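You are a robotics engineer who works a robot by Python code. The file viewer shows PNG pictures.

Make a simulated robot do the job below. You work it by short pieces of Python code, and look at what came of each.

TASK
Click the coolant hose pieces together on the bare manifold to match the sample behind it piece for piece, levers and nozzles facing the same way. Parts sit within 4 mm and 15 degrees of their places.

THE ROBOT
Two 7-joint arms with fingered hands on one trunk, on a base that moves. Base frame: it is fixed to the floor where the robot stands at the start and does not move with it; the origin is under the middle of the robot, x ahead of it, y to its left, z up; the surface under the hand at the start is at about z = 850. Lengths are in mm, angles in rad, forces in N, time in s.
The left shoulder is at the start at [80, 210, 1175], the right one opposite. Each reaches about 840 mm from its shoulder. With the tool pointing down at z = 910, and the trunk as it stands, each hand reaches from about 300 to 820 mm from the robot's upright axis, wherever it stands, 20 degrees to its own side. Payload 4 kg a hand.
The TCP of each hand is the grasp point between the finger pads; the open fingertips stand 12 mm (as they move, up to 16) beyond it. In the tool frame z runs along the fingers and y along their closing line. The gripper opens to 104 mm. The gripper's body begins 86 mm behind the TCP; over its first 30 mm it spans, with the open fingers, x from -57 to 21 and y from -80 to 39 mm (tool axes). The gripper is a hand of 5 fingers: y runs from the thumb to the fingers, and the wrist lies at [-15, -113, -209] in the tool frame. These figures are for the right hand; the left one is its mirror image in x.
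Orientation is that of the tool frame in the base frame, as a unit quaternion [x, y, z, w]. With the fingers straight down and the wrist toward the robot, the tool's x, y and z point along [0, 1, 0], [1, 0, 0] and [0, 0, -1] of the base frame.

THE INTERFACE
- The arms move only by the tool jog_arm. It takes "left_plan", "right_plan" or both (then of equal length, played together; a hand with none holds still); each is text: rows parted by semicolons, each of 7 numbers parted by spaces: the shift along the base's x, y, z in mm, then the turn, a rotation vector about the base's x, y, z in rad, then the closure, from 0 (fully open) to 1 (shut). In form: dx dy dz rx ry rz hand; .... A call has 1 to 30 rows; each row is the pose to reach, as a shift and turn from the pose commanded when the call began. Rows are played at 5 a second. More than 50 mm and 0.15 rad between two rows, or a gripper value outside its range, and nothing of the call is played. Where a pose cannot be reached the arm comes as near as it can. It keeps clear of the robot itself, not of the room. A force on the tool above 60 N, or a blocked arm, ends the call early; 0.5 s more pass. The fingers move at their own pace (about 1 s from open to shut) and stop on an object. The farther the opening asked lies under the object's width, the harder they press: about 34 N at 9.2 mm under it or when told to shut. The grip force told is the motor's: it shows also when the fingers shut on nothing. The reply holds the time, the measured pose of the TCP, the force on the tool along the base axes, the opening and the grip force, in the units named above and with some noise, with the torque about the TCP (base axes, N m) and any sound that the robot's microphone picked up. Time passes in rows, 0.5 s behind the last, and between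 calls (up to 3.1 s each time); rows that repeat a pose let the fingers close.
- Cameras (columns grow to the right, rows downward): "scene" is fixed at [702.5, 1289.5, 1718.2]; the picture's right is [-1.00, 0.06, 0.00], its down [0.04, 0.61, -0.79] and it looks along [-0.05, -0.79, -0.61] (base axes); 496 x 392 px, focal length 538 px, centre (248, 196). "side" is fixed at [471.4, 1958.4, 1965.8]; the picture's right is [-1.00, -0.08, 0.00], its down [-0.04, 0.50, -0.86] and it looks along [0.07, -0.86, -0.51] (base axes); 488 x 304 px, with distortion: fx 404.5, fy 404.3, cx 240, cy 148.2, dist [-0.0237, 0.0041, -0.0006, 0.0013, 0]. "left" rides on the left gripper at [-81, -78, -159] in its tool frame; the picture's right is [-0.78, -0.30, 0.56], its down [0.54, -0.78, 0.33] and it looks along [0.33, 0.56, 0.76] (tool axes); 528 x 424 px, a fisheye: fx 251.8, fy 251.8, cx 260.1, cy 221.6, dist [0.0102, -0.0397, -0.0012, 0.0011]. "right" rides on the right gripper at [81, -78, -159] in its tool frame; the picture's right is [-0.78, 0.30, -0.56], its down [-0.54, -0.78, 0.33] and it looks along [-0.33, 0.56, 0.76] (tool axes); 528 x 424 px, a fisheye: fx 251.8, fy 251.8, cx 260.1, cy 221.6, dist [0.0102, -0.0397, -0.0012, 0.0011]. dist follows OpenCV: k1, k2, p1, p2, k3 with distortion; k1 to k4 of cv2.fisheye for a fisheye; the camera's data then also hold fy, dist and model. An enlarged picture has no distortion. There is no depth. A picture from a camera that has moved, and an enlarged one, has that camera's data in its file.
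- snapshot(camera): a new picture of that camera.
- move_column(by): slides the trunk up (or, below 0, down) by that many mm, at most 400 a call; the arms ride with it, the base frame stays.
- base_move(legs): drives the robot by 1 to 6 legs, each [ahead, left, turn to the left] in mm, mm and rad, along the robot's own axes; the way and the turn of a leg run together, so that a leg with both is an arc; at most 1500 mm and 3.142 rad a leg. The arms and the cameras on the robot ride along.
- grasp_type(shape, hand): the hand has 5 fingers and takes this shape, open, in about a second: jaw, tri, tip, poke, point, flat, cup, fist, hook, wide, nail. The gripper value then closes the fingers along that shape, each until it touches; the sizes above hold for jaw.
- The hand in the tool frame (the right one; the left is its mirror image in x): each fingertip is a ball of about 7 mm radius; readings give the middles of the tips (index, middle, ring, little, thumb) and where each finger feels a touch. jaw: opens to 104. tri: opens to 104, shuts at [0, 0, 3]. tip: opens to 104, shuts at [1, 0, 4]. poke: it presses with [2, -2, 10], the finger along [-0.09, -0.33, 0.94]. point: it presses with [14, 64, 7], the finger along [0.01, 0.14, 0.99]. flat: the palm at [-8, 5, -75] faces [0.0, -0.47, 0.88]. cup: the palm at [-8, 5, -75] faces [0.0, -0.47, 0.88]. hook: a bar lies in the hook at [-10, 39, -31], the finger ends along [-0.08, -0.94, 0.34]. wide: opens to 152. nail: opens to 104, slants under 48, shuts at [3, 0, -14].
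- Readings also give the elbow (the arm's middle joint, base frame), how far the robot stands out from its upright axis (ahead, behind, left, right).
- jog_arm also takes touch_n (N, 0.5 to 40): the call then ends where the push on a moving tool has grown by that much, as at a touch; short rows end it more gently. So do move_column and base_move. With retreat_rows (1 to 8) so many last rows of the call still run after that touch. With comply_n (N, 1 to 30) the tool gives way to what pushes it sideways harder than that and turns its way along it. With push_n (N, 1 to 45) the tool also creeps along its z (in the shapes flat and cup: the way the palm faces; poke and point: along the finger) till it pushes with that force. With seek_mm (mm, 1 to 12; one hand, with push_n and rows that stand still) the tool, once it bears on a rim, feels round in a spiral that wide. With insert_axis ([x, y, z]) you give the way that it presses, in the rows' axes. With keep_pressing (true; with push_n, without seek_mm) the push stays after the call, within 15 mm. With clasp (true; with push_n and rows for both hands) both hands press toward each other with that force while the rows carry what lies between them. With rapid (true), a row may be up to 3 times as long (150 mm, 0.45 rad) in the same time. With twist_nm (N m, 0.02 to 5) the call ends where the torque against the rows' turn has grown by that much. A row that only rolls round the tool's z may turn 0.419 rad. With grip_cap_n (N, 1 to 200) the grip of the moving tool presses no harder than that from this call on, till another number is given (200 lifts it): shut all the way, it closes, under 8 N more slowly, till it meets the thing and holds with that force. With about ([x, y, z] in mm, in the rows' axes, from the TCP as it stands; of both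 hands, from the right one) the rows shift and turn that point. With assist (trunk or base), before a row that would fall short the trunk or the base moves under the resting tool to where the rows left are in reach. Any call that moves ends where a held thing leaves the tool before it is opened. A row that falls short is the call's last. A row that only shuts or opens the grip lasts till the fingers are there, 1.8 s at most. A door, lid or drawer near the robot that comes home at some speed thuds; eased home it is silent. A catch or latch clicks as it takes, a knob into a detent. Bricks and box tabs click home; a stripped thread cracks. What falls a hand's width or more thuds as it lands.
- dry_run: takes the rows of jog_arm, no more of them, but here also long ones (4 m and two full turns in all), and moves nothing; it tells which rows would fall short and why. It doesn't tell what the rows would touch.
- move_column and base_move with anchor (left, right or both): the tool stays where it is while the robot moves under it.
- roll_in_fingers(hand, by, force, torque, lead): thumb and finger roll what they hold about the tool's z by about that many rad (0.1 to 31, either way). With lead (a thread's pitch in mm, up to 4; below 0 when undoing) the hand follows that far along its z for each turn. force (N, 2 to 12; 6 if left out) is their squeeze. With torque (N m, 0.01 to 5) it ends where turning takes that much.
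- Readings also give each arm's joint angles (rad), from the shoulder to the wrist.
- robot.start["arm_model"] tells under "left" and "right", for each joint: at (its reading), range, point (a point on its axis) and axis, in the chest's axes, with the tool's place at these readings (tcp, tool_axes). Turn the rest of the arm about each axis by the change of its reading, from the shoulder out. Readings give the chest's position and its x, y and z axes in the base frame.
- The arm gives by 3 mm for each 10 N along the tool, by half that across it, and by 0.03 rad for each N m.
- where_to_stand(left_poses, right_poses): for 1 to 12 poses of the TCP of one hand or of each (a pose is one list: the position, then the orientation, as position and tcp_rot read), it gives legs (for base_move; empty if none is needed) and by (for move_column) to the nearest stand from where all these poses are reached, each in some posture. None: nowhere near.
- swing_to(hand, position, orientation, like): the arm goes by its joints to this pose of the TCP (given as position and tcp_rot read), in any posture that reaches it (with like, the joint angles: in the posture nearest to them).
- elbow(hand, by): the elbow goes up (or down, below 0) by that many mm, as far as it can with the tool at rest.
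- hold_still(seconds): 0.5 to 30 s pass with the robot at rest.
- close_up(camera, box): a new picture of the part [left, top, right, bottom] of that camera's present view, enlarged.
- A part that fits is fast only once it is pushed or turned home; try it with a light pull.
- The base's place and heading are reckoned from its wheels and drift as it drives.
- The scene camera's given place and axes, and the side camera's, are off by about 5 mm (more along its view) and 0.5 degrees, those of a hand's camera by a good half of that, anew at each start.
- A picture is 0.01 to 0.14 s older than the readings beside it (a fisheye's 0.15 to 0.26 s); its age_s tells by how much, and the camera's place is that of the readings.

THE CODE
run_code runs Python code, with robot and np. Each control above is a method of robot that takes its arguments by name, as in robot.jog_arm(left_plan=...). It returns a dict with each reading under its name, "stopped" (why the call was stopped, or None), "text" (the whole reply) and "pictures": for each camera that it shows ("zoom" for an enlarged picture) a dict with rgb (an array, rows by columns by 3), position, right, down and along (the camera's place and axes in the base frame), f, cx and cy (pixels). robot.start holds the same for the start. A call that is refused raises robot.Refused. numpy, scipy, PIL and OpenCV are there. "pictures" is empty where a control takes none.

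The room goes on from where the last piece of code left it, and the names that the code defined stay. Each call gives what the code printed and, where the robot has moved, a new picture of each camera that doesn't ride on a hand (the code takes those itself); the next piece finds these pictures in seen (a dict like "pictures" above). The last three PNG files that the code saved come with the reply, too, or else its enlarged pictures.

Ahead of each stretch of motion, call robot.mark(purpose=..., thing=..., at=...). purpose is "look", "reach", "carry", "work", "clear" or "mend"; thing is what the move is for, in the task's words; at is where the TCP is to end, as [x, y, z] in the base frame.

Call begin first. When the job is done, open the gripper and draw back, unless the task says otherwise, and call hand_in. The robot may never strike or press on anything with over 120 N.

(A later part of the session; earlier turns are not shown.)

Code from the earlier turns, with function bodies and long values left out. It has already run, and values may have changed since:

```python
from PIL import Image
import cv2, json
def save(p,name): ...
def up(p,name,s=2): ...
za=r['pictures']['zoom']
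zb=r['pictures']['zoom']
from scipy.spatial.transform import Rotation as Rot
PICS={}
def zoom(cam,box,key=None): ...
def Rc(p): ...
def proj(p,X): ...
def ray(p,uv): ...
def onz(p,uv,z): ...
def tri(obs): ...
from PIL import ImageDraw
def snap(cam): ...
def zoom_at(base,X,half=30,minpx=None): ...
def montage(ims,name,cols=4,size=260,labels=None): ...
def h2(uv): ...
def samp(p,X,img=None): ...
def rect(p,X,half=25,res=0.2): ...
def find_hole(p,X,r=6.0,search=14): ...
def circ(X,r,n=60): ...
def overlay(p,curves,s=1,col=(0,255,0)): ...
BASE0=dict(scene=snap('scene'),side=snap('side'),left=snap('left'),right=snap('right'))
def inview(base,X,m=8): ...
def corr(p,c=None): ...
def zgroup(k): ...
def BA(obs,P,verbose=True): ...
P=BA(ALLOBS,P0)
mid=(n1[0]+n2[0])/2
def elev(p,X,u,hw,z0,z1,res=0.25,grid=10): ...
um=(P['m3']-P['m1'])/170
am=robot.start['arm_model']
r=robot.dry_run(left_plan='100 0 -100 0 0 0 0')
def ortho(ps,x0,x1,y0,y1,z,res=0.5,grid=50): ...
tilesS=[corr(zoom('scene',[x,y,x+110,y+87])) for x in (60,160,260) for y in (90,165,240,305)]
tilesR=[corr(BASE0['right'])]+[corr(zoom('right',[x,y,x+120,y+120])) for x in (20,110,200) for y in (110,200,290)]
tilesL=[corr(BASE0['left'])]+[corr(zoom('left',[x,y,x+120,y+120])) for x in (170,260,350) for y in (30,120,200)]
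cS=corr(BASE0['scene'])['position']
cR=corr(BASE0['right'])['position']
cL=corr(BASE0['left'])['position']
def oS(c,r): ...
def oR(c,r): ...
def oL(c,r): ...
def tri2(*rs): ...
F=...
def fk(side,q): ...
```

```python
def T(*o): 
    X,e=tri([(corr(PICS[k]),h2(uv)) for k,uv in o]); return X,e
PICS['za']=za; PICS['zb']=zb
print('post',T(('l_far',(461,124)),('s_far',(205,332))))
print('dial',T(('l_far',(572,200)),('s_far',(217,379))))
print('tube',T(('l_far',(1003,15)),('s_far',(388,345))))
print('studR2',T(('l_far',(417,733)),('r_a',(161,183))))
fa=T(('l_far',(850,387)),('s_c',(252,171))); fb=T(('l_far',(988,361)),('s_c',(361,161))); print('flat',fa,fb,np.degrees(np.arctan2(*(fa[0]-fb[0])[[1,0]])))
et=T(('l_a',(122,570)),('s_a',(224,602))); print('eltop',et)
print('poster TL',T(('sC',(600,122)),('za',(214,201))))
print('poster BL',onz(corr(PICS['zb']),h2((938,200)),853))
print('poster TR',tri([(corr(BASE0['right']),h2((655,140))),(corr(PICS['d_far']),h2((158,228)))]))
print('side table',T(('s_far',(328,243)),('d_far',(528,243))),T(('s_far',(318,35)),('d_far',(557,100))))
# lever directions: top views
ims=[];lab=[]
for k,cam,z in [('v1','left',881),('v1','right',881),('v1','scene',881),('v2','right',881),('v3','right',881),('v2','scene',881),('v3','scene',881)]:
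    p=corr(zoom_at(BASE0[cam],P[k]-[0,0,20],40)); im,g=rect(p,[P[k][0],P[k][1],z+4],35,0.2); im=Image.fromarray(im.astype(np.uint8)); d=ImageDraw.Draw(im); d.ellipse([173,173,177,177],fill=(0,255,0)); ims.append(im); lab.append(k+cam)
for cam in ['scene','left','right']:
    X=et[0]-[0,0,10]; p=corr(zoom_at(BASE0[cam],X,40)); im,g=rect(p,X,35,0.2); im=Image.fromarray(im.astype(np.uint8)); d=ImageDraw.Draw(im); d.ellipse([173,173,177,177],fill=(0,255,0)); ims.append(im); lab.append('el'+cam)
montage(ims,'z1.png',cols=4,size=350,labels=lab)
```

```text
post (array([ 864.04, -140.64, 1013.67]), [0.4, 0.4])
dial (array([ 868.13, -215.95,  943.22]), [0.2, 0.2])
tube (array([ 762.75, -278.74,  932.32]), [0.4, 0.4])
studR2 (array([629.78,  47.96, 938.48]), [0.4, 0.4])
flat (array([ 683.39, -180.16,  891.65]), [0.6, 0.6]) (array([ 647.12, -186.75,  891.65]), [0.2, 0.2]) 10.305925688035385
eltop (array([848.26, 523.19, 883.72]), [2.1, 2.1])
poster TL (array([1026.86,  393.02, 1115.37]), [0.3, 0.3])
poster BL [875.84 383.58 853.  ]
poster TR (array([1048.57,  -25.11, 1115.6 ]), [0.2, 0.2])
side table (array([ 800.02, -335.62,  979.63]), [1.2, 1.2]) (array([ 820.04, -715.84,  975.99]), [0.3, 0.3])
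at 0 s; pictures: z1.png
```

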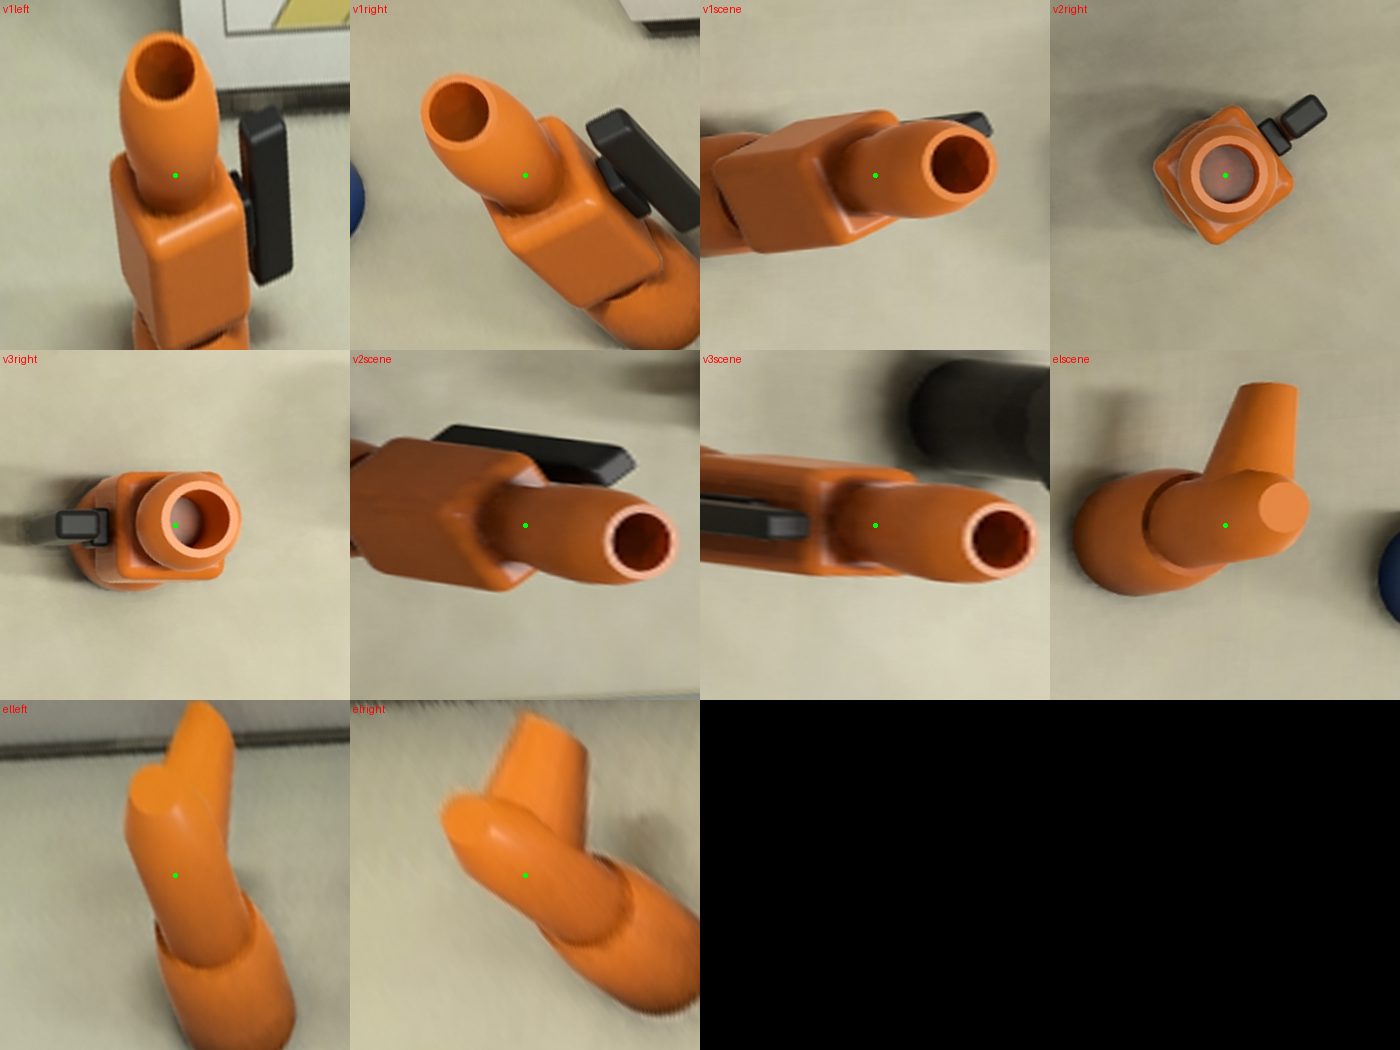

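```python
print('el top',tri2((cS,np.array([851.9,511.6,873.7])),(cL,np.array([864.3,527.6,873.7])),(cR,np.array([858.9,534.8,873.7]))))
print('el tip',tri2((cS,np.array([876.7,514.8,873.7])),(cR,np.array([848.26+(175-30)*.2,523.19-(204-175)*.2,873.7]))))
robot.mark(purpose='reach',thing='first coolant hose pieces: shape the hands for them',at=[591,-21,1112])
r=robot.grasp_type(shape='tri',hand='right'); 
r=robot.grasp_type(shape='tri',hand='left'); print(r['text'])
up(zoom('scene',[220,0,320,85],'s_hr'),'z1.png'); up(zoom('scene',[305,105,425,200],'s_hl'),'z2.png'); up(snap('right'),'z3.png')
```

```text
el top [849.65 521.91 884.54]
el tip [876.32 516.02 874.93]
t: 1.8
left_position: [433.3, 418.8, 1081.2]
left_tcp_rot: [0.707, 0.707, -0.002, 0.001]
left_wrist_force: [-0.2, 0.4, 0.3]
left_wrist_torque: [0.02, -0.02, 0.0]
left_finger_gap: 101.9
left_grasp_force: 0.1
left_shape: tri
left_fingertips: [[-6.9, 58.3, 3.2], [9.0, 58.7, 3.7], [25.5, -8.2, -49.8], [36.4, -9.5, -55.3], [-0.4, -59.4, 1.9]]
left_joint angles: [1.103, 1.091, -0.428, 1.784, 0.944, -2.014, -0.017]
left_elbow: [189.4, 444.7, 1019.2]
right_position: [591.6, -20.6, 1112.7]
right_tcp_rot: [0.707, 0.707, -0.002, 0.0]
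right_wrist_force: [-0.2, -0.2, 0.2]
right_wrist_torque: [-0.01, 0.02, 0.0]
right_finger_gap: 101.9
right_grasp_force: 0.1
right_shape: tri
right_fingertips: [[8.2, 58.1, 3.4], [-8.9, 58.8, 3.8], [-24.4, -8.0, -54.4], [-36.5, -7.8, -61.1], [0.3, -60.2, 1.5]]
right_joint angles: [-0.044, 1.372, -0.609, 1.285, 0.387, -1.904, 0.642]
right_elbow: [373.0, -207.1, 1100.6]
trunk travel left (down, up): [-550.0, 290.0]
robot x, y, heading: [1.7, 1.4, 0.005]
stands out: [668.0, 270.0, 514.0, 276.0]
chest position: [3.5, 1.5, 1175.2]
chest axes: [[1.0, 0.0, -0.0028], [0.0, 1.0, -0.0013], [0.0028, 0.0013, 1.0]]
at 2 s; pictures: scene, side, z1.png, z2.png, z3.png
```

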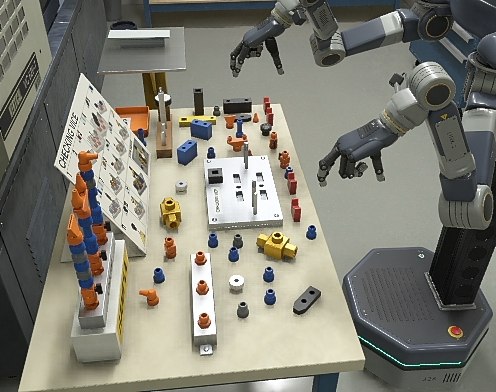

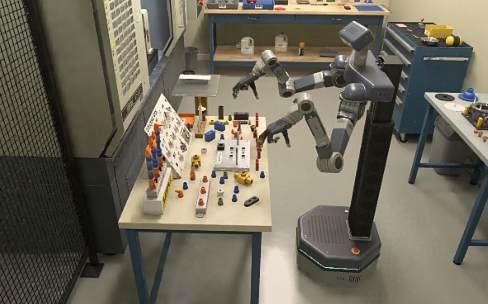

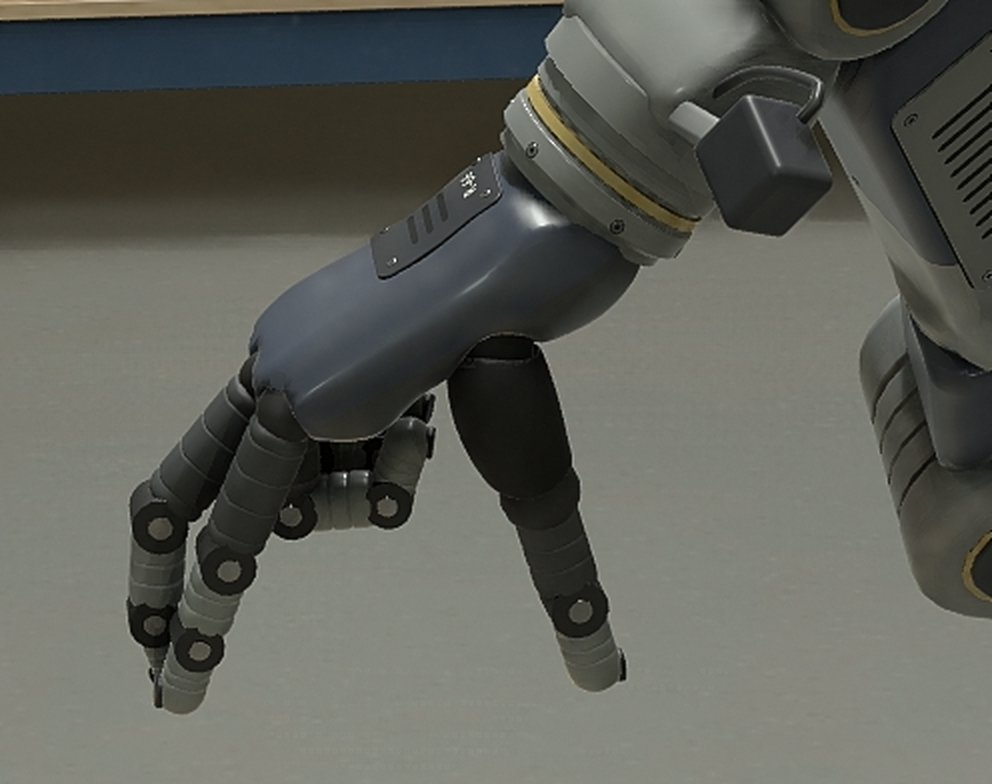

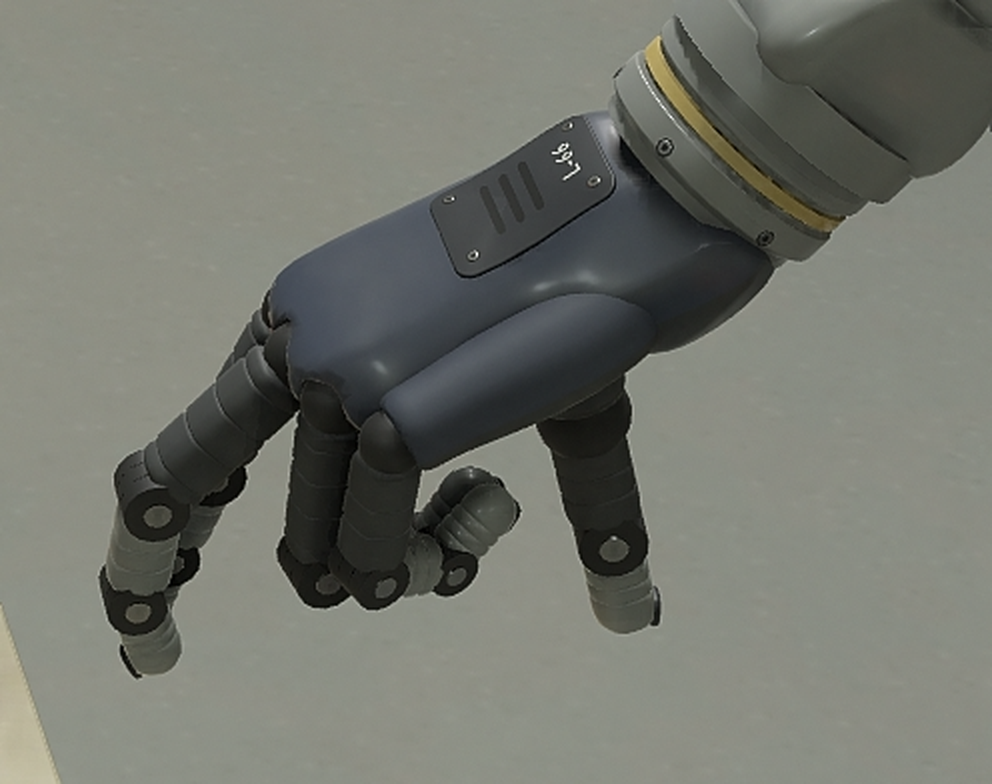

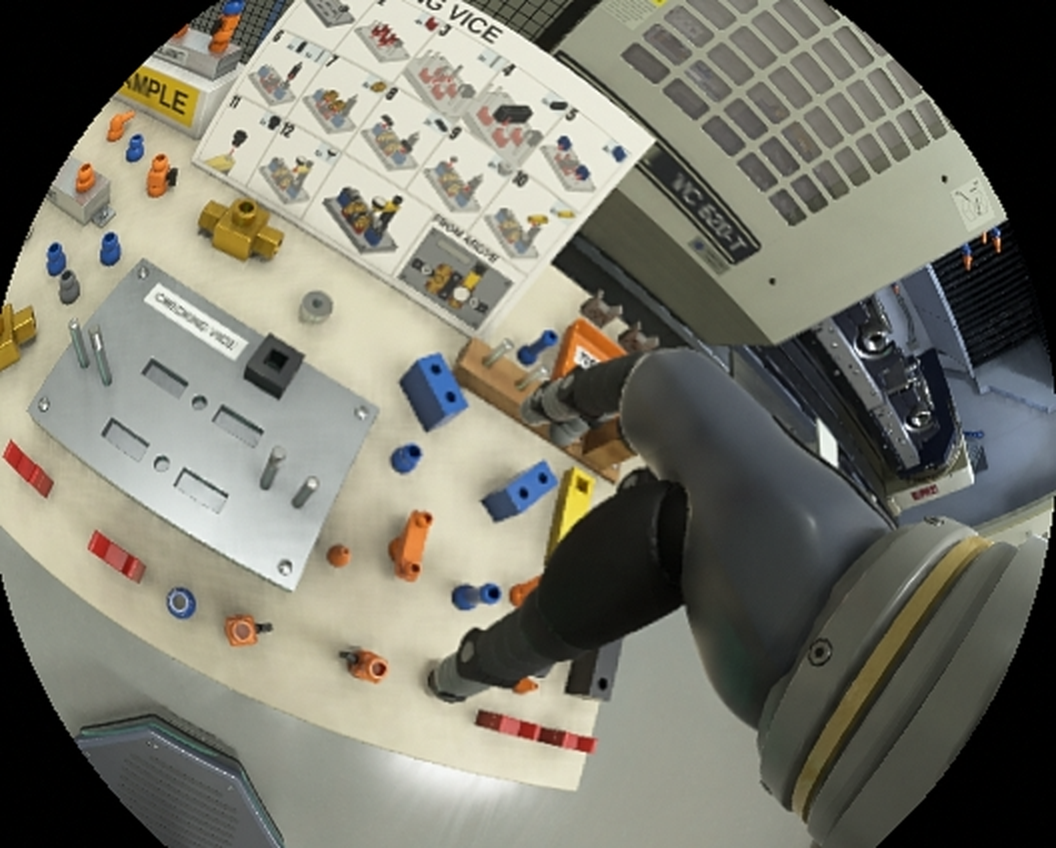

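```python
P['flat']=np.array([665.3,-183.4,891.7]); P['el']=np.array([849.6,521.9,884.5]); P['Y']=(P['Ya']+P['Yb'])/2
ZT=851.0
def Rtool(psi):
    c,s=np.cos(psi),np.sin(psi); return np.array([[-s,c,0],[c,s,0],[0,0,-1.]])
def seg(a,b,r1,r2,n):
    return [np.r_[np.array(a,float)*(1-t)+np.array(b,float)*t,r1*(1-t)+r2*t] for t in np.linspace(0,1,n)]
def hand_spheres(side,gap):
    yt=gap/2+7.5; S=[]
    for x,x2 in ((8.3,13),(-8.7,-9)):
        tip=(x,yt,4); dip=(x,yt+(62-yt)*.2,-15); pip=(x2,yt+(62-yt)*.55,-39); m=(x2,28,-85)
        S+=seg(tip,dip,7.5,9,3)+seg(dip,pip,9,10.5,3)+seg(pip,m,10.5,11,5)
    ip=(0,-yt-(56-yt)*.3,-19); mc=(0,-yt-(50-yt)*.65,-52)
    S+=seg((0,-yt,3),ip,8.5,10,3)+seg(ip,mc,10,12,4)+seg(mc,(0,-35,-95),15,16,4)
    for x in (-27,-45): S+=seg((x,25,-36),(x,0,-35),11,10,3)+seg((x,25,-36),(x,22,-80),11,11,4)
    for x in (-42,-18,6):
        S+=seg((x,22,-90),(x,-60,-130),17,20,5)
    S+=seg((-15,-70,-152),(-15,-113,-209),45,50,3)+[np.array([88,-88,-172,28.])]
    S=np.array(S)
    if side=='left': S[:,0]*=-1
    return S
OB={}
def box(n,x,y,lx,ly,top,ang=3): OB[n]=('b',x,y,lx/2,ly/2,top,np.radians(ang))
def cyl(n,x,y,r,top): OB[n]=('c',x,y,r,r,top,0)
box('plate',654,163,182,282,875); cyl('st1',628.5,77,5,957); cyl('st2',630,48,5,939); cyl('st3',617.5,274,5,938); cyl('st4',619.6,244,5,958); box('sq',714,126.5,38,38,899)
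box('bb1',792,-8,26,56,899,-33); box('bb2',753.7,-132.3,56,26,899,-27.5); box('yel',767,-207,116,32,871); box('tube',763,-279,26,26,933); box('bar',636,-283,92,26,892); box('clamp2',628,-228,76,28,865)
box('wood',864,-147,44,250,872); cyl('pin1',859.6,-42,6,925); cyl('pin2',861.7,-86.6,6,925); box('post',864,-140.6,16,16,1014); cyl('dial',868,-216,24,945)
box('tray',985,-200,130,150,876); box('red1',516,256,18,44,895); box('red2',511,163,18,44,895); box('red3',538,-206,18,44,895); box('red4',542,-278,18,44,895); cyl('knob',556,-137,19,882)
box('br1',826,253.5,44,44,904,6); box('br1b',826,253.5,32,96,888,6); box('br2',575.8,385.8,44,44,904,-30); box('br2b',575.8,385.8,96,32,888,-30); cyl('wn',673.5,488.5,16,871); cyl('gn',804.7,134,16,871); box('clamp1',529,541,78,28,865,47)
box('man',745,527.7,42,226,885); box('ped',945,538,76,250,930); box('sman',945,538,42,226,965); box('sstack',940,538,45,215,1184); box('sidetab',1010,-525,410,380,980)
PIECES=['b%d'%i for i in range(1,9)]+['g1','g2','g3','l1','l2','v1','v2','v3','r1','r2','flat','el','Y']
LEV=dict(v1=-59.3,v2=-52.5,v3=90.,el=-10.)
def put_pieces():
    for k in PIECES:
        x,y,z=P[k]
        if k=='flat': box(k,x,y,38,24,z,10.3)
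        elif k=='Y': box(k,x,y,64,22,z,9.8)
        else: cyl(k,x,y,9.5 if k[0]=='r' else 12.5,z)
        if k in LEV: a=np.radians(LEV[k]); cyl(k+'_',x+20*np.cos(a),y+20*np.sin(a),6 if k!='el' else 8,885 if k!='el' else 880)
    for k in ['m1','m2','m3']: cyl(k,P[k][0],P[k][1],13,P[k][2])
put_pieces()
def dist_all(C,r,skip=()):
    out={}
    for n,(t,x,y,a,b,top,ang) in OB.items():
        if n.rstrip('_') in skip and not (n.endswith('_') and n[:-1]+'!' in skip): continue
        dx=C[:,0]-x; dy=C[:,1]-y; dz=np.maximum(C[:,2]-top,0)
        if t=='c': dh=np.maximum(np.hypot(dx,dy)-a,0)
        else:
            u=dx*np.cos(ang)+dy*np.sin(ang); v=-dx*np.sin(ang)+dy*np.cos(ang); dh=np.hypot(np.maximum(abs(u)-a,0),np.maximum(abs(v)-b,0))
        out[n]=(np.hypot(dh,dz)-r).min()
    # poster: leaning board
    o=np.array([875.8,383.6,853]); e1=np.array([1048.6-1026.9,-418.1,0]); L1=np.linalg.norm(e1); e1/=L1; e2=np.array([1026.9,393,1115.4])-o; e2-=e1*(e2@e1); L2=np.linalg.norm(e2); e2/=L2
    d=C-o; q=np.clip(d@e1,0,L1)[:,None]*e1+np.clip(d@e2,0,L2)[:,None]*e2
    out['poster']=(np.linalg.norm(d-q,axis=1)-r-2).min()
    return out
def clearance(side,pos,psi,gap,skip=()):
    S=hand_spheres(side,gap); C=S[:,:3]@Rtool(psi).T+pos; d=dist_all(C,S[:,3],skip); n=min(d,key=d.get); return d[n],n
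GZ={k:873. for k in PIECES}; GZ.update(l1=896,l2=896,v1=895,v2=895,v3=895,r1=866,r2=866,flat=876,Y=880,el=874)
yaws=np.arange(-120,121,15)
print('      ',' '.join('%4d'%y for y in yaws))
for k in PIECES:
    for s in (['left'] if P[k][1]>300 else ['right','left']):
        print('%4s %s'%(k,s[0]),' '.join('%4d'%min(clearance(s,np.r_[P[k][:2],GZ[k]+dz],np.radians(y),40,skip=(k,k+'!'))[0] for dz in (0,20,45)) for y in yaws))
```

```text
-120 -105  -90  -75  -60  -45  -30  -15    0   15   30   45   60   75   90  105  120
  b1 l  -43  -19    7    9    7    8   13   12   12   10   11   12    7    7    7    3  -23
  b2 l    6    5    6    5    6    8   10    5    4    8   15   15   10    6    5    6    8
  b3 l   -7   -4   -7   -4    2   10    8   13   10   12   10    1   -5   -8   -5    1    9
  b4 l    7    5    6   11   18   27   23   18   18   17   17   15   10    8   10    9   12
  b5 l   10    8   10    9   12   13   12   15   12   10   12   11   14   10    9   12   12
  b6 l    9   15   12   13   11   13    9   12   17   16   15   14   15   21   18   14   16
  b7 r    7    2    0    1    2    5   -5   -6   -6   -5    1    0   -1   -1    0    2    4
  b7 l    5    0    0   -1   -1    0   -3   -7   -5   -6    0    8    5    3    4    3    2
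  b8 r   -1   -9   -9   -9   -9   -1   -2   -2   -2   -2    0    8    0   -1   -7   -7    0
  b8 l   -1   -9   -9   -9   -9   -1    9    4    3    3    3    4    1   -1   -7   -7    0
  g1 l   -5   -8   -5    1    9    6   -1   -1    2    4    2   -4   -7   -4   -7   -4    2
  g2 l   14   17   14   14   14   14   15   13   13   12   11   13   20   24   20   19   18
  g3 r   -9   -3    4    6    2   -7  -10   -8  -10  -10  -10  -11  -11   -8   -8    3    8
  g3 l   -9   -8  -10  -11   -9   -4  -10  -10  -10  -10  -10  -10   -4    3    3    3    6
  l1 r   16   11   10   11   10   12   15   20   27   28   29   26   21   16   12   11   12
  l1 l   16   11   10   11   10   12   15   21   26   25   24   24   21   16   12   11   12
  l2 r    0  -26  -27   -6   11   11    7   -3   -7   -9  -10   -6   -1    2    0    6    0
  l2 l  -17   -5    0    8   11   12    6    1    0   -5   -4  -10   -9   -7   -2    3    1
  v1 l  -18    3    0    0    0    0    0    2    7   12   16   16   11    6    2    0   -1
  v2 r    9    5    1    0    0    0    0    1    4    9   14   15    9    7    4    0   -1
  v2 l    9    4    1    0    0    0    0    1    5    9   14   14    9    6    4    0   -1
  v3 r    2    0   -1    0    2    6   11   16   17   12    7    2    0    0    0    0    0
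  v3 l    2    0   -1    0    2    6   11   16   16   12    7    2    0    0    0    0    0
  r1 r   -4   -4   -6   -7   -7   -7   -8  -10  -10  -10   -4    4    4    7    0   -6   -8
  r1 l    1    0   -7   -7   -7   -7   -8  -10  -10  -10   -4   -2   -4   -4   -4   -6   -8
  r2 r   -9   -9   -9   -9   -9   -8   -6   -6   -6   -6   -6   -8   -8   -8   -8   -8   -8
  r2 l   -9   -9   -9   -9   -9   -8   -2   -5   -7  -11   -5   -8   -8   -8   -8   -8   -8
flat r    0    0    0    0    1    6    7   10    7    9    9    4    1    0    0   -1    0
flat l    0    0    0    0    1    6    7   10    7    0   -2   -4   -5    0    0   -1    0
  el l  -50  -30   -2   -2   -4   -4   -6   -5   -6   -6   -2    2    7   -8  -28  -28  -23
   Y r    8    9    8   10   10    4    3    8    9   16   26   26   18   13   13   10   11
   Y l   10    8    8    8   10   11   16   23   31   26   24   24   18   13   13   10   11
at 2 s; pictures: none, as the robot has not moved
```

```python
ST=r
def pose(side,st=None):
    st=st or ST; return np.array(st[side+'_position'],float),Rot.from_quat(st[side+'_tcp_rot']).as_matrix()
def draw_hand(p,side,gap,name,s=2):
    t,R=pose(side); S=hand_spheres(side,gap); C=S[:,:3]@R.T+t; uv=(proj(p,C)+.5)*s; D=(C-p['position'])@p['along']
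    im=Image.fromarray(p['rgb']); im=im.resize((im.width*s,im.height*s),Image.LANCZOS); d=ImageDraw.Draw(im)
    for (u,v),rr in zip(uv,S[:,3]*p['f']/D*s): d.ellipse([u-rr,v-rr,u+rr,v+rr],outline=(0,255,0))
    im.save(name)
draw_hand(corr(PICS['s_hr']),'right',102,'z1.png'); draw_hand(corr(PICS['s_hl']),'left',102,'z2.png')
bl=snap('left'); pz=zoom_at(bl,pose('right')[0]+[0,0,30],110)
br=snap('right'); 
print(pz is None)
draw_hand(corr(zoom('side',[250,105,305,160])),'left',102,'z3.png')
```

```text
False
at 2 s; pictures: z1.png, z2.png, z3.png
```

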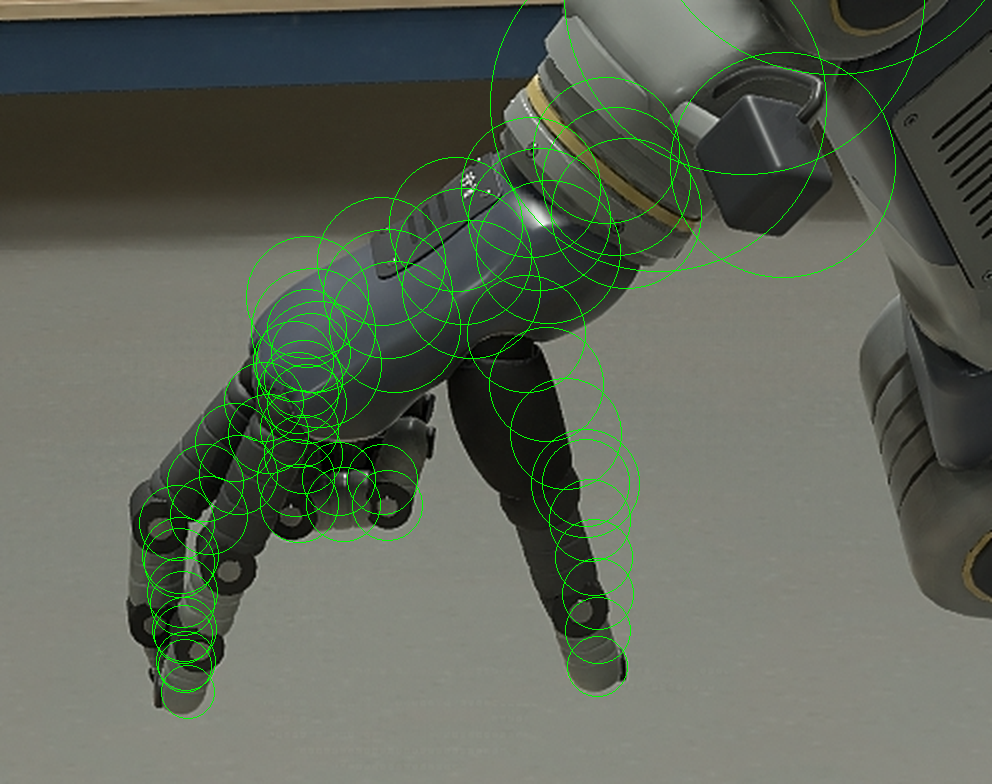

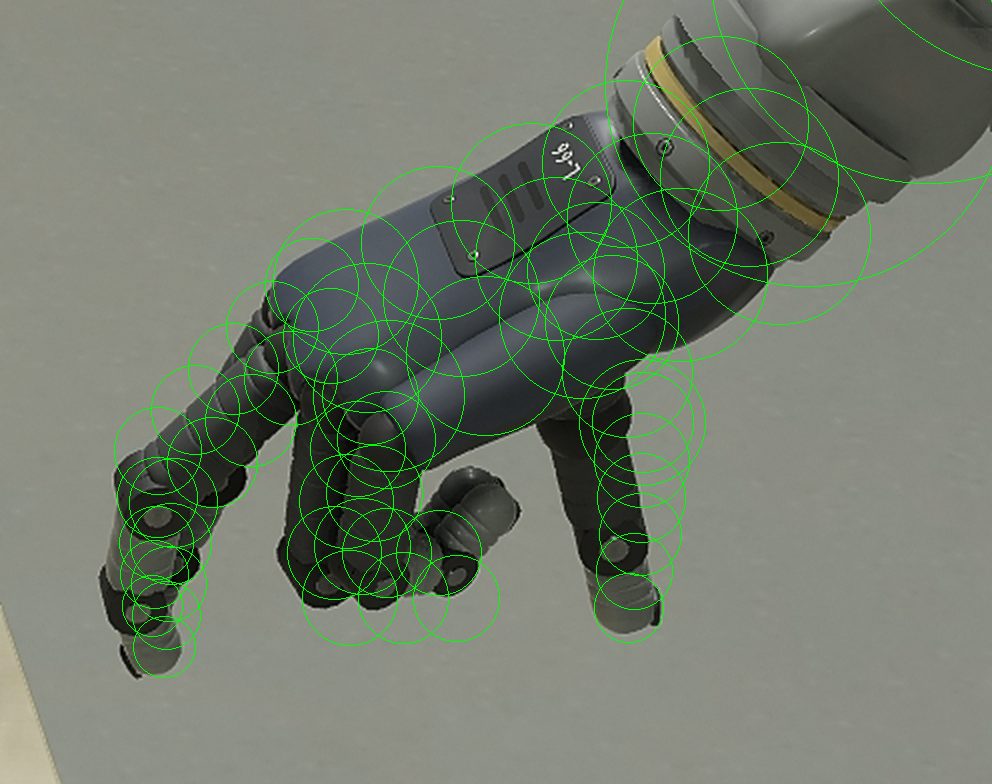

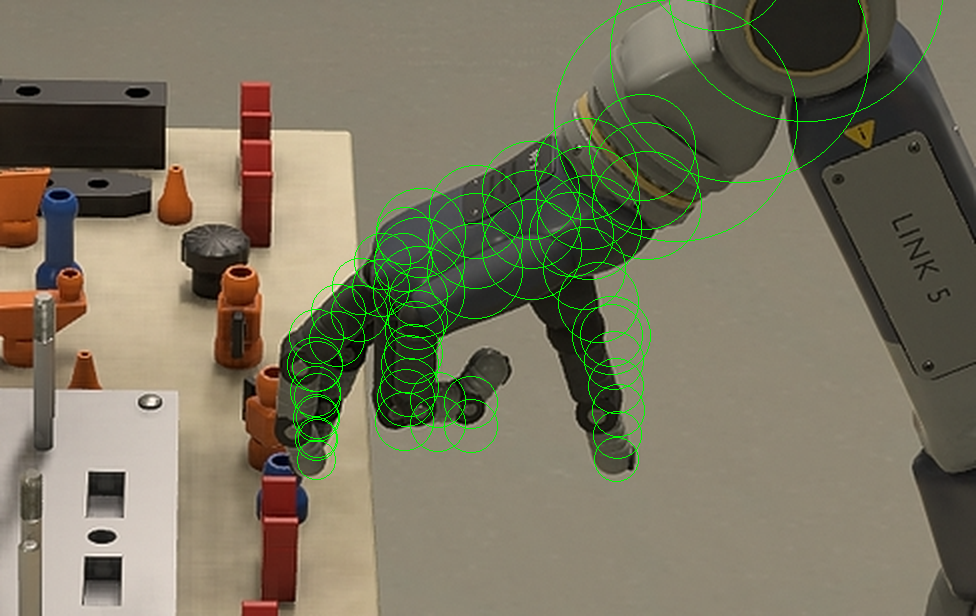

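```python
def hand_spheres(side,gap):
    yt=gap/2+7.5; f=(58.5-yt)/40; S=[]
    for tip,dip,pip,m in (((8.3,yt,4),(10,yt-2+9*f,-15),(13,49-12*f,-42),(14,26,-82)),((-8.7,yt,4),(-9,yt+7+6*f,-16),(-8,64-12*f,-44),(-7,28,-85))):
        S+=seg(tip,dip,7.2,8,4)+seg(dip,pip,8,9.5,4)+seg(pip,m,9.5,10.5,5)
    ip=(0,-yt+3-9*f,-15); mc=(0,-45+14*f,-48)
    S+=seg((0,-yt,3),ip,8.2,9.5,4)+seg(ip,mc,9.5,11,5)+seg(mc,(0,-30,-88),14,15,4)
    S+=seg((-26,27,-35),(-25,3,-36),9.5,8.5,4)+seg((-26,27,-35),(-26,25,-80),9.5,10,4)+seg((-42,21,-45),(-38,3,-43),9,8,3)+seg((-42,21,-45),(-44,20,-80),9,10,4)+seg((-25,3,-36),(-25,-8,-52),8,7,2)+seg((-38,3,-43),(-36,-8,-58),8,7,2)
    for x in (-42,-18,6):
        S+=seg((x,20,-90),(x,-60,-130),16,20,5)
    S+=seg((-15,-70,-152),(-15,-113,-209),42,50,3)+[np.array([86,-86,-170,24.])]
    S=np.array(S)
    if side=='left': S[:,0]*=-1
    return S
def Ry(a): c,s=np.cos(a),np.sin(a); return np.array([[c,0,s],[0,1,0],[-s,0,c]])
def Rz(a): c,s=np.cos(a),np.sin(a); return np.array([[c,-s,0],[s,c,0],[0,0,1]])
ARM={}
for s in ['left','right']:
    t,R,pts,axs=fk(s,np.zeros(7)); ARM[s]=dict(sh=np.array([76.7,210 if s=='left' else -210,0.]),R0=np.array([[0,.796,-.605],[1,0,0],[0,-.605,-.796]]),w=np.array([15 if s=='left' else -15,-113,-209.]),sg=1 if s=='left' else -1,lim=np.array(am[s]['range']))
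def wrap(a): return (a+np.pi)%(2*np.pi)-np.pi
SW=np.linspace(-np.pi,np.pi,72,endpoint=False)
def ik_all(side,pos,R,base=(0,0,0,1175)):
    A=ARM[side]; B=Rz(base[2]); p=B.T@(np.array(pos)-[base[0],base[1],base[3]]); R=B.T@R
    W=p+R@A['w']-A['sh']; d=np.linalg.norm(W); L=np.hypot(300,20)
    if d>=2*L-1: return None,d
    off=np.arctan2(20,300); q4=np.pi-np.arccos((2*L*L-d*d)/(2*L*L))-2*off
    e=np.array([-20,0,-300.]); w=e+Ry(-q4)@np.array([20,0,-300.]); w/=np.linalg.norm(w); u=W/d
    ax=np.cross(w,u); Ra=Rot.from_rotvec(ax/np.linalg.norm(ax)*np.arccos(np.clip(w@u,-1,1))).as_matrix()
    R3=Rot.from_rotvec(SW[:,None]*u).as_matrix()@Ra
    def zyz(M,sgn):
        b=sgn*np.arccos(np.clip(M[:,2,2],-1,1)); return np.arctan2(sgn*M[:,1,2],sgn*M[:,0,2]),b,np.arctan2(sgn*M[:,2,1],-sgn*M[:,2,0])
    a,b,c=zyz(R3,-1); Rw=np.transpose(R3@Ry(-q4),(0,2,1))@(R@A['R0'].T); a2,b2,c2=zyz(Rw,1); s=A['sg']
    Q=np.stack([s*a,-b,s*c,np.full(len(a),q4),s*a2,-b2,s*c2],1); E=(R3@e)+A['sh']
    m=np.minimum(Q-A['lim'][:,0],A['lim'][:,1]-Q)
    return (Q,m,E@B.T+[base[0],base[1],base[3]],E),d
def ik_margin(side,pos,psi,base):
    o,d=ik_all(side,pos,Rtool(psi),base)
    if o is None: return -(d-600)/100-.1
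    Q,m,E,El=o; mm=m.min(1); ok=(El[:,1]*ARM[side]['sg']>110)|(El[:,0]>200); mm[~ok]=-1; mm[E[:,2]<980]=-1
    return min(mm.max(),(598-d)/100)
for s in ['left','right']:
    o,d=ik_all(s,pose(s)[0],pose(s)[1],(3.5,1.5,0,1175)); i=np.abs(o[0]-ST[s+'_joint angles']).sum(1).argmin(); print(o[0][i],ST[s+'_joint angles'],o[2][i],ST[s+'_elbow'])
GAP={k:32 for k in PIECES}; GAP.update(r1=26,r2=26)
yaws=np.arange(-120,121,15)
def table(base):
  print('      ',' '.join('%7d'%y for y in yaws))
  for k in PIECES:
    for s in (['left'] if P[k][1]>400 else ['right','left']):
        print('%4s %s'%(k,s[0]),' '.join('%3d/%-3d'%(min(clearance(s,np.r_[P[k][:2],GZ[k]+dz],np.radians(y),GAP[k],skip=(k,k+'!'))[0] for dz in (0,20,45)),max(-9,100*ik_margin(s,np.r_[P[k][:2],GZ[k]],np.radians(y),base))) for y in yaws))
  for k in ['m1','m2','m3']:
    for s in ['right','left']:
      for z in (945,1130):
        print('%4s %s'%(k,s[0]),' '.join('%7d'%(max(-9,100*ik_margin(s,np.r_[P[k][:2],z],np.radians(y),base))) for y in yaws),z)
table((220,330,0,1175))
```

```text
[ 1.11  1.09 -0.44  1.78  0.95 -2.   -0.01] [1.103, 1.091, -0.428, 1.784, 0.944, -2.014, -0.017] [ 187.47  446.37 1020.96] [189.4, 444.7, 1019.2]
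[-0.05  1.37 -0.61  1.27  0.38 -1.89  0.63] [-0.044, 1.372, -0.609, 1.285, 0.387, -1.904, 0.642] [ 371.38 -206.76 1100.08] [373.0, -207.1, 1100.6]
          -120    -105     -90     -75     -60     -45     -30     -15       0      15      30      45      60      75      90     105     120
  b1 l -43/-9  -19/1     9/29   14/59   12/87   14/98   10/99    6/95    6/96    9/99   16/98   13/92    7/84    7/55   11/26    8/-1  -20/-9 
  b2 r  10/11    9/30    8/44    6/34    7/40    9/45   13/52    9/59    9/67   12/80   17/91   19/96   14/99   11/96   10/89   11/81   13/68 
  b2 l   7/67    6/80    7/88   10/94   10/100  12/92   13/87    9/83    9/70   12/59   17/51   19/47   14/41   11/35   10/49   11/39   11/27 
  b3 l  -6/71   -3/80   -3/90   -2/91    2/80    9/70   16/64   13/61    9/63    9/57   10/50    4/43   -1/40   -3/29   -1/18    3/31   10/44 
  b4 l   6/73    8/79   14/74   17/63   22/52   28/42   27/35   22/31   20/30   21/34   22/40   16/39   10/25    8/11   12/1    13/-3   15/26 
  b5 l  10/66    8/72   12/66   13/60   15/56   17/48   16/39   18/32   13/29   11/29   13/33   16/41   17/34   15/20   14/7    17/27   14/53 
  b6 r  27/41   20/30   18/19   13/5     9/-5   14/0    18/13   19/27   19/36   23/28   16/23   12/22   18/25   22/32   20/40   19/50   24/61 
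  b6 l  18/59   18/49   11/38   10/30   16/23   19/19   19/20   22/24   24/31   15/27   12/14   19/-1   23/-6   28/6    25/20   22/31   24/40 
  b7 r   7/66    8/77    9/89    9/96   11/89    5/82    0/79    1/80   -6/73   -4/63    1/61    1/64    6/67    8/72    6/57    5/44    5/33 
  b7 l  10/-9   10/-9    9/-9    6/-9    1/-9    1/1    -2/-9   -7/-9    0/-9    0/-9    4/-9    9/-9    6/-9    5/-9    5/-9    8/-9    8/-9 
  b8 r   0/21   -3/4    -3/-4   -8/4    -8/17   -1/9    -1/4     3/2     7/4     8/9    11/17   11/26    7/30    3/35    0/41   -1/48    1/55 
  b8 l  -1/92   -8/98   -8/100  -2/97   -3/88    0/77    8/65   14/58   15/50   14/45    9/37    7/30    1/23   -1/11   -1/-9    0/-9    3/-9 
  g1 r  -1/29   -3/19   -1/19    3/29   10/38    9/43    5/46    5/54    4/63    4/72    2/75   -2/78   -3/85   -3/95   -6/93   -4/86    2/76 
  g1 l  -1/75   -3/83   -1/92    3/88   10/78    9/70    5/65    4/64    8/63    8/53    2/47   -4/42   -6/38   -3/26   -3/16   -2/19    2/39 
  g2 l  17/57   21/68   21/76   23/69   23/62   16/59   13/58   12/54   12/49   15/49   16/51   19/50   23/44   28/48   26/67   26/73   28/62 
  g3 r  -8/58   -2/86    6/95    7/98    5/98    0/93   -4/85   -9/76   -9/68   -9/63   -9/35   -9/6    -9/-9   -4/-9    0/-9    0/-9    8/-9 
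  g3 l  -8/-9   -2/-9   -6/-9   -9/-9   -4/-9   -4/-9   -9/-9   -9/-9   -6/-9   -9/-9   -9/-9   -6/-9    0/-9    5/-9    7/-9    5/-9    7/-9 
  l1 r  18/78   15/86   15/83   13/74   12/68   14/65   17/67   22/64   28/55   32/47   33/42   28/39   24/41   19/49   16/45   15/35   17/29 
  l1 l  17/-9   13/-9   13/-9   14/-9   14/-9   15/-9   18/-9   22/-9   28/-9   32/-9   32/-9   26/-9   21/-9   19/-9   16/-9   15/-9   17/-9 
  l2 r   4/-9  -23/-9  -22/-9   -2/-9   13/18   12/33    7/40   -3/38   -7/27   -6/8    -7/-9   -3/-9    4/-9   -3/-9   -1/-9    6/-9    7/-9 
  l2 l -15/-9   -5/-9    0/-9    8/-9   13/-9   15/-9   14/-9    8/-9    4/-9    2/-9   -3/-9   -7/-9   -6/-9   -7/-9   -2/-9    7/-9   13/-9 
  v1 r  -8/-9  -24/-9   -8/-9   -1/-9    0/18   -1/47   -1/74    0/79    4/81    8/85   13/92   13/96    9/88    5/63    1/34   -1/5    -1/-9 
  v1 l -18/-5    0/24   -1/53   -1/83    0/93   -1/96   -1/94    0/88    4/87    9/85   13/84   13/84    9/76    5/47    1/18   -1/-9   -1/-9 
  v2 r   6/48    2/26    0/12   -1/21   -1/12   -1/5    -1/2     0/4     2/9     6/17   11/27   15/19   11/19    7/27    2/33    0/40   -1/47 
  v2 l   6/88    2/94    0/96   -1/93   -1/86   -1/76   -1/66    0/57    2/51    6/43   11/34   15/10   11/-9    7/-9    2/-9    0/-9   -1/-9 
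  v3 r   0/62   -1/51   -1/41   -1/32    0/26    4/24    9/26   13/31   13/40    9/37    4/35    0/22   -1/19   -1/25    0/34   -1/39   -1/45 
  v3 l   0/-9   -1/20   -1/40   -1/53    0/58    4/53    9/39   13/18   13/-9    9/-9    4/-9    0/-9   -1/-9   -1/-9    0/-9   -1/-9   -1/-9 
  r1 r  -3/90   -1/95   -6/85   -7/79   -7/76   -7/77   -7/71   -7/62   -7/55   -7/48   -4/44    1/39    6/35    5/44    0/35   -4/26   -8/19 
  r1 l   3/-9   -1/-9   -7/-9   -7/-9   -7/-9   -7/-9   -7/-9   -7/-9   -7/-9   -7/-9   -3/-9    1/-9    6/-9    4/-9    0/-9   -4/-9   -8/-9 
  r2 r  -5/78   -7/78   -8/67   -8/57   -6/48   -6/43   -2/40    0/42    3/47    2/53   -3/45   -7/42   -7/42   -7/47   -7/54   -7/59   -7/51 
  r2 l  -5/-9   -7/20   -8/43   -8/61   -6/70   -2/70    2/61    3/44   -4/21   -5/-9   -4/-9   -7/-9   -9/-9   -7/-9   -7/-9   -7/-9   -7/-9 
flat r   1/80    1/91    1/96    0/97    1/91    6/89   11/79   12/70    9/62   11/55   11/50    6/48    3/54    1/44    1/24    3/10   -3/2  
flat l   0/-9    1/-9    1/-9    0/-9    2/-9    7/-9    9/-9   12/-9   11/-9   12/-9    9/-9    6/-9    3/-9    1/-9    1/-9   -4/-9    0/-9 
  el l -50/-9  -30/-9   -2/14    2/43   -2/73   -7/96   -7/99   -7/99   -7/91   -7/99   -5/99    0/96    4/89   -5/66  -24/36  -24/8   -21/-9 
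   Y r  16/75   11/86    6/80    9/70   15/62   15/57   15/56   19/59   22/59   27/52   30/45   30/42   24/45   21/52   16/58   14/49   14/40 
   Y l   9/-9    6/-9   12/-9   16/5    15/14   16/14   19/6    25/-9   31/-9   29/-9   32/-9   30/-9   24/-9   20/-9   14/-9   11/-9   12/-9 
  m1 r      -9      -9      -9       5      30      41      45      50      60      68      76      85      87      85      79      55      26 945
  m1 r      -9      -9      -9      -9      11      21      24      28      32      40      47      50      53      51      46      31       3 1130
  m1 l      48      62      71      78      85      86      85      76      67      56      47      40      32      42      57      43      29 945
  m1 l      18      30      39      48      50      51      48      43      45      50      49      48      45      37      25      13      -3 1130
  m2 r      -9      -9      -9      -9      -9       1      30      54      60      69      77      83      85      73      48      20      -9 945
  m2 r      -9      -9      -9      -9      -9      -9       8      34      41      44      47      52      53      48      24      -9      -9 1130
  m2 l      41      55      66      73      80      85      84      77      74      74      79      81      80      74      64      53      40 945
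  m2 l      11      24      34      44      49      53      50      46      41      46      50      52      48      44      33      24      10 1130
  m3 r      -9      -9      -9      -9      -9      -9      -9      -9      16      35      46      48      40      24       2      -9      -9 945
  m3 r      -9      -9      -9      -9      -9      -9      -9      -9      -9      12      22      24      17       2      -9      -9      -9 1130
  m3 l      31      44      57      67      76      73      72      71      72      74      76      81      85      78      71      61      49 945
  m3 l       0      15      27      37      45      49      50      51      45      43      47      52      50      48      41      32      21 1130
at 2 s; pictures: none, as the robot has not moved
```

```python
def vview(p,X,hw=20,hh=22,res=0.08):
    # virtual undistorted view square to the line of sight through X, vertical up
    d=X-p['position']; d/=np.linalg.norm(d); a=np.cross(d,[0,0,1.]); a/=np.linalg.norm(a); b=np.cross(a,d)
    A,B=np.meshgrid(np.arange(-hw,hw,res),np.arange(hh,-hh,-res)); Pp=X+A.ravel()[:,None]*a+B.ravel()[:,None]*b
    im=Image.fromarray(samp(p,Pp).reshape(*A.shape,3).astype(np.uint8)); dr=ImageDraw.Draw(im)
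    for t in range(-int(hw)//5*5,int(hw)+1,5): dr.line([((t+hw)/res,0),((t+hw)/res,im.height)],fill=(255,255,0) if t else (255,0,0))
    for t in range(-int(hh)//5*5,int(hh)+1,5): dr.line([(0,(hh-t)/res),(im.width,(hh-t)/res)],fill=(255,255,0) if t else (255,0,0))
    return im,np.degrees(np.arcsin(-d[2]))
bl=snap('left'); bs=snap('scene'); ims=[];lab=[]
for X,b in [(np.r_[(mid-85*um)[:2],1140],bl),(np.r_[(mid-85*um)[:2],1168],bl),(np.r_[(mid-22*um)[:2],1158],bl),(P['b1']-[0,0,15],bl),(P['b5']-[0,0,15],bs),(P['m2']-[0,0,15],bs)]:
    im,el=vview(corr(zoom_at(b,X,30)),X,22,22,0.09); ims.append(im); lab.append('%.1f'%el)
montage(ims,'z1.png',cols=3,size=488,labels=lab)
```

```text
at 2 s; pictures: z1.png
```

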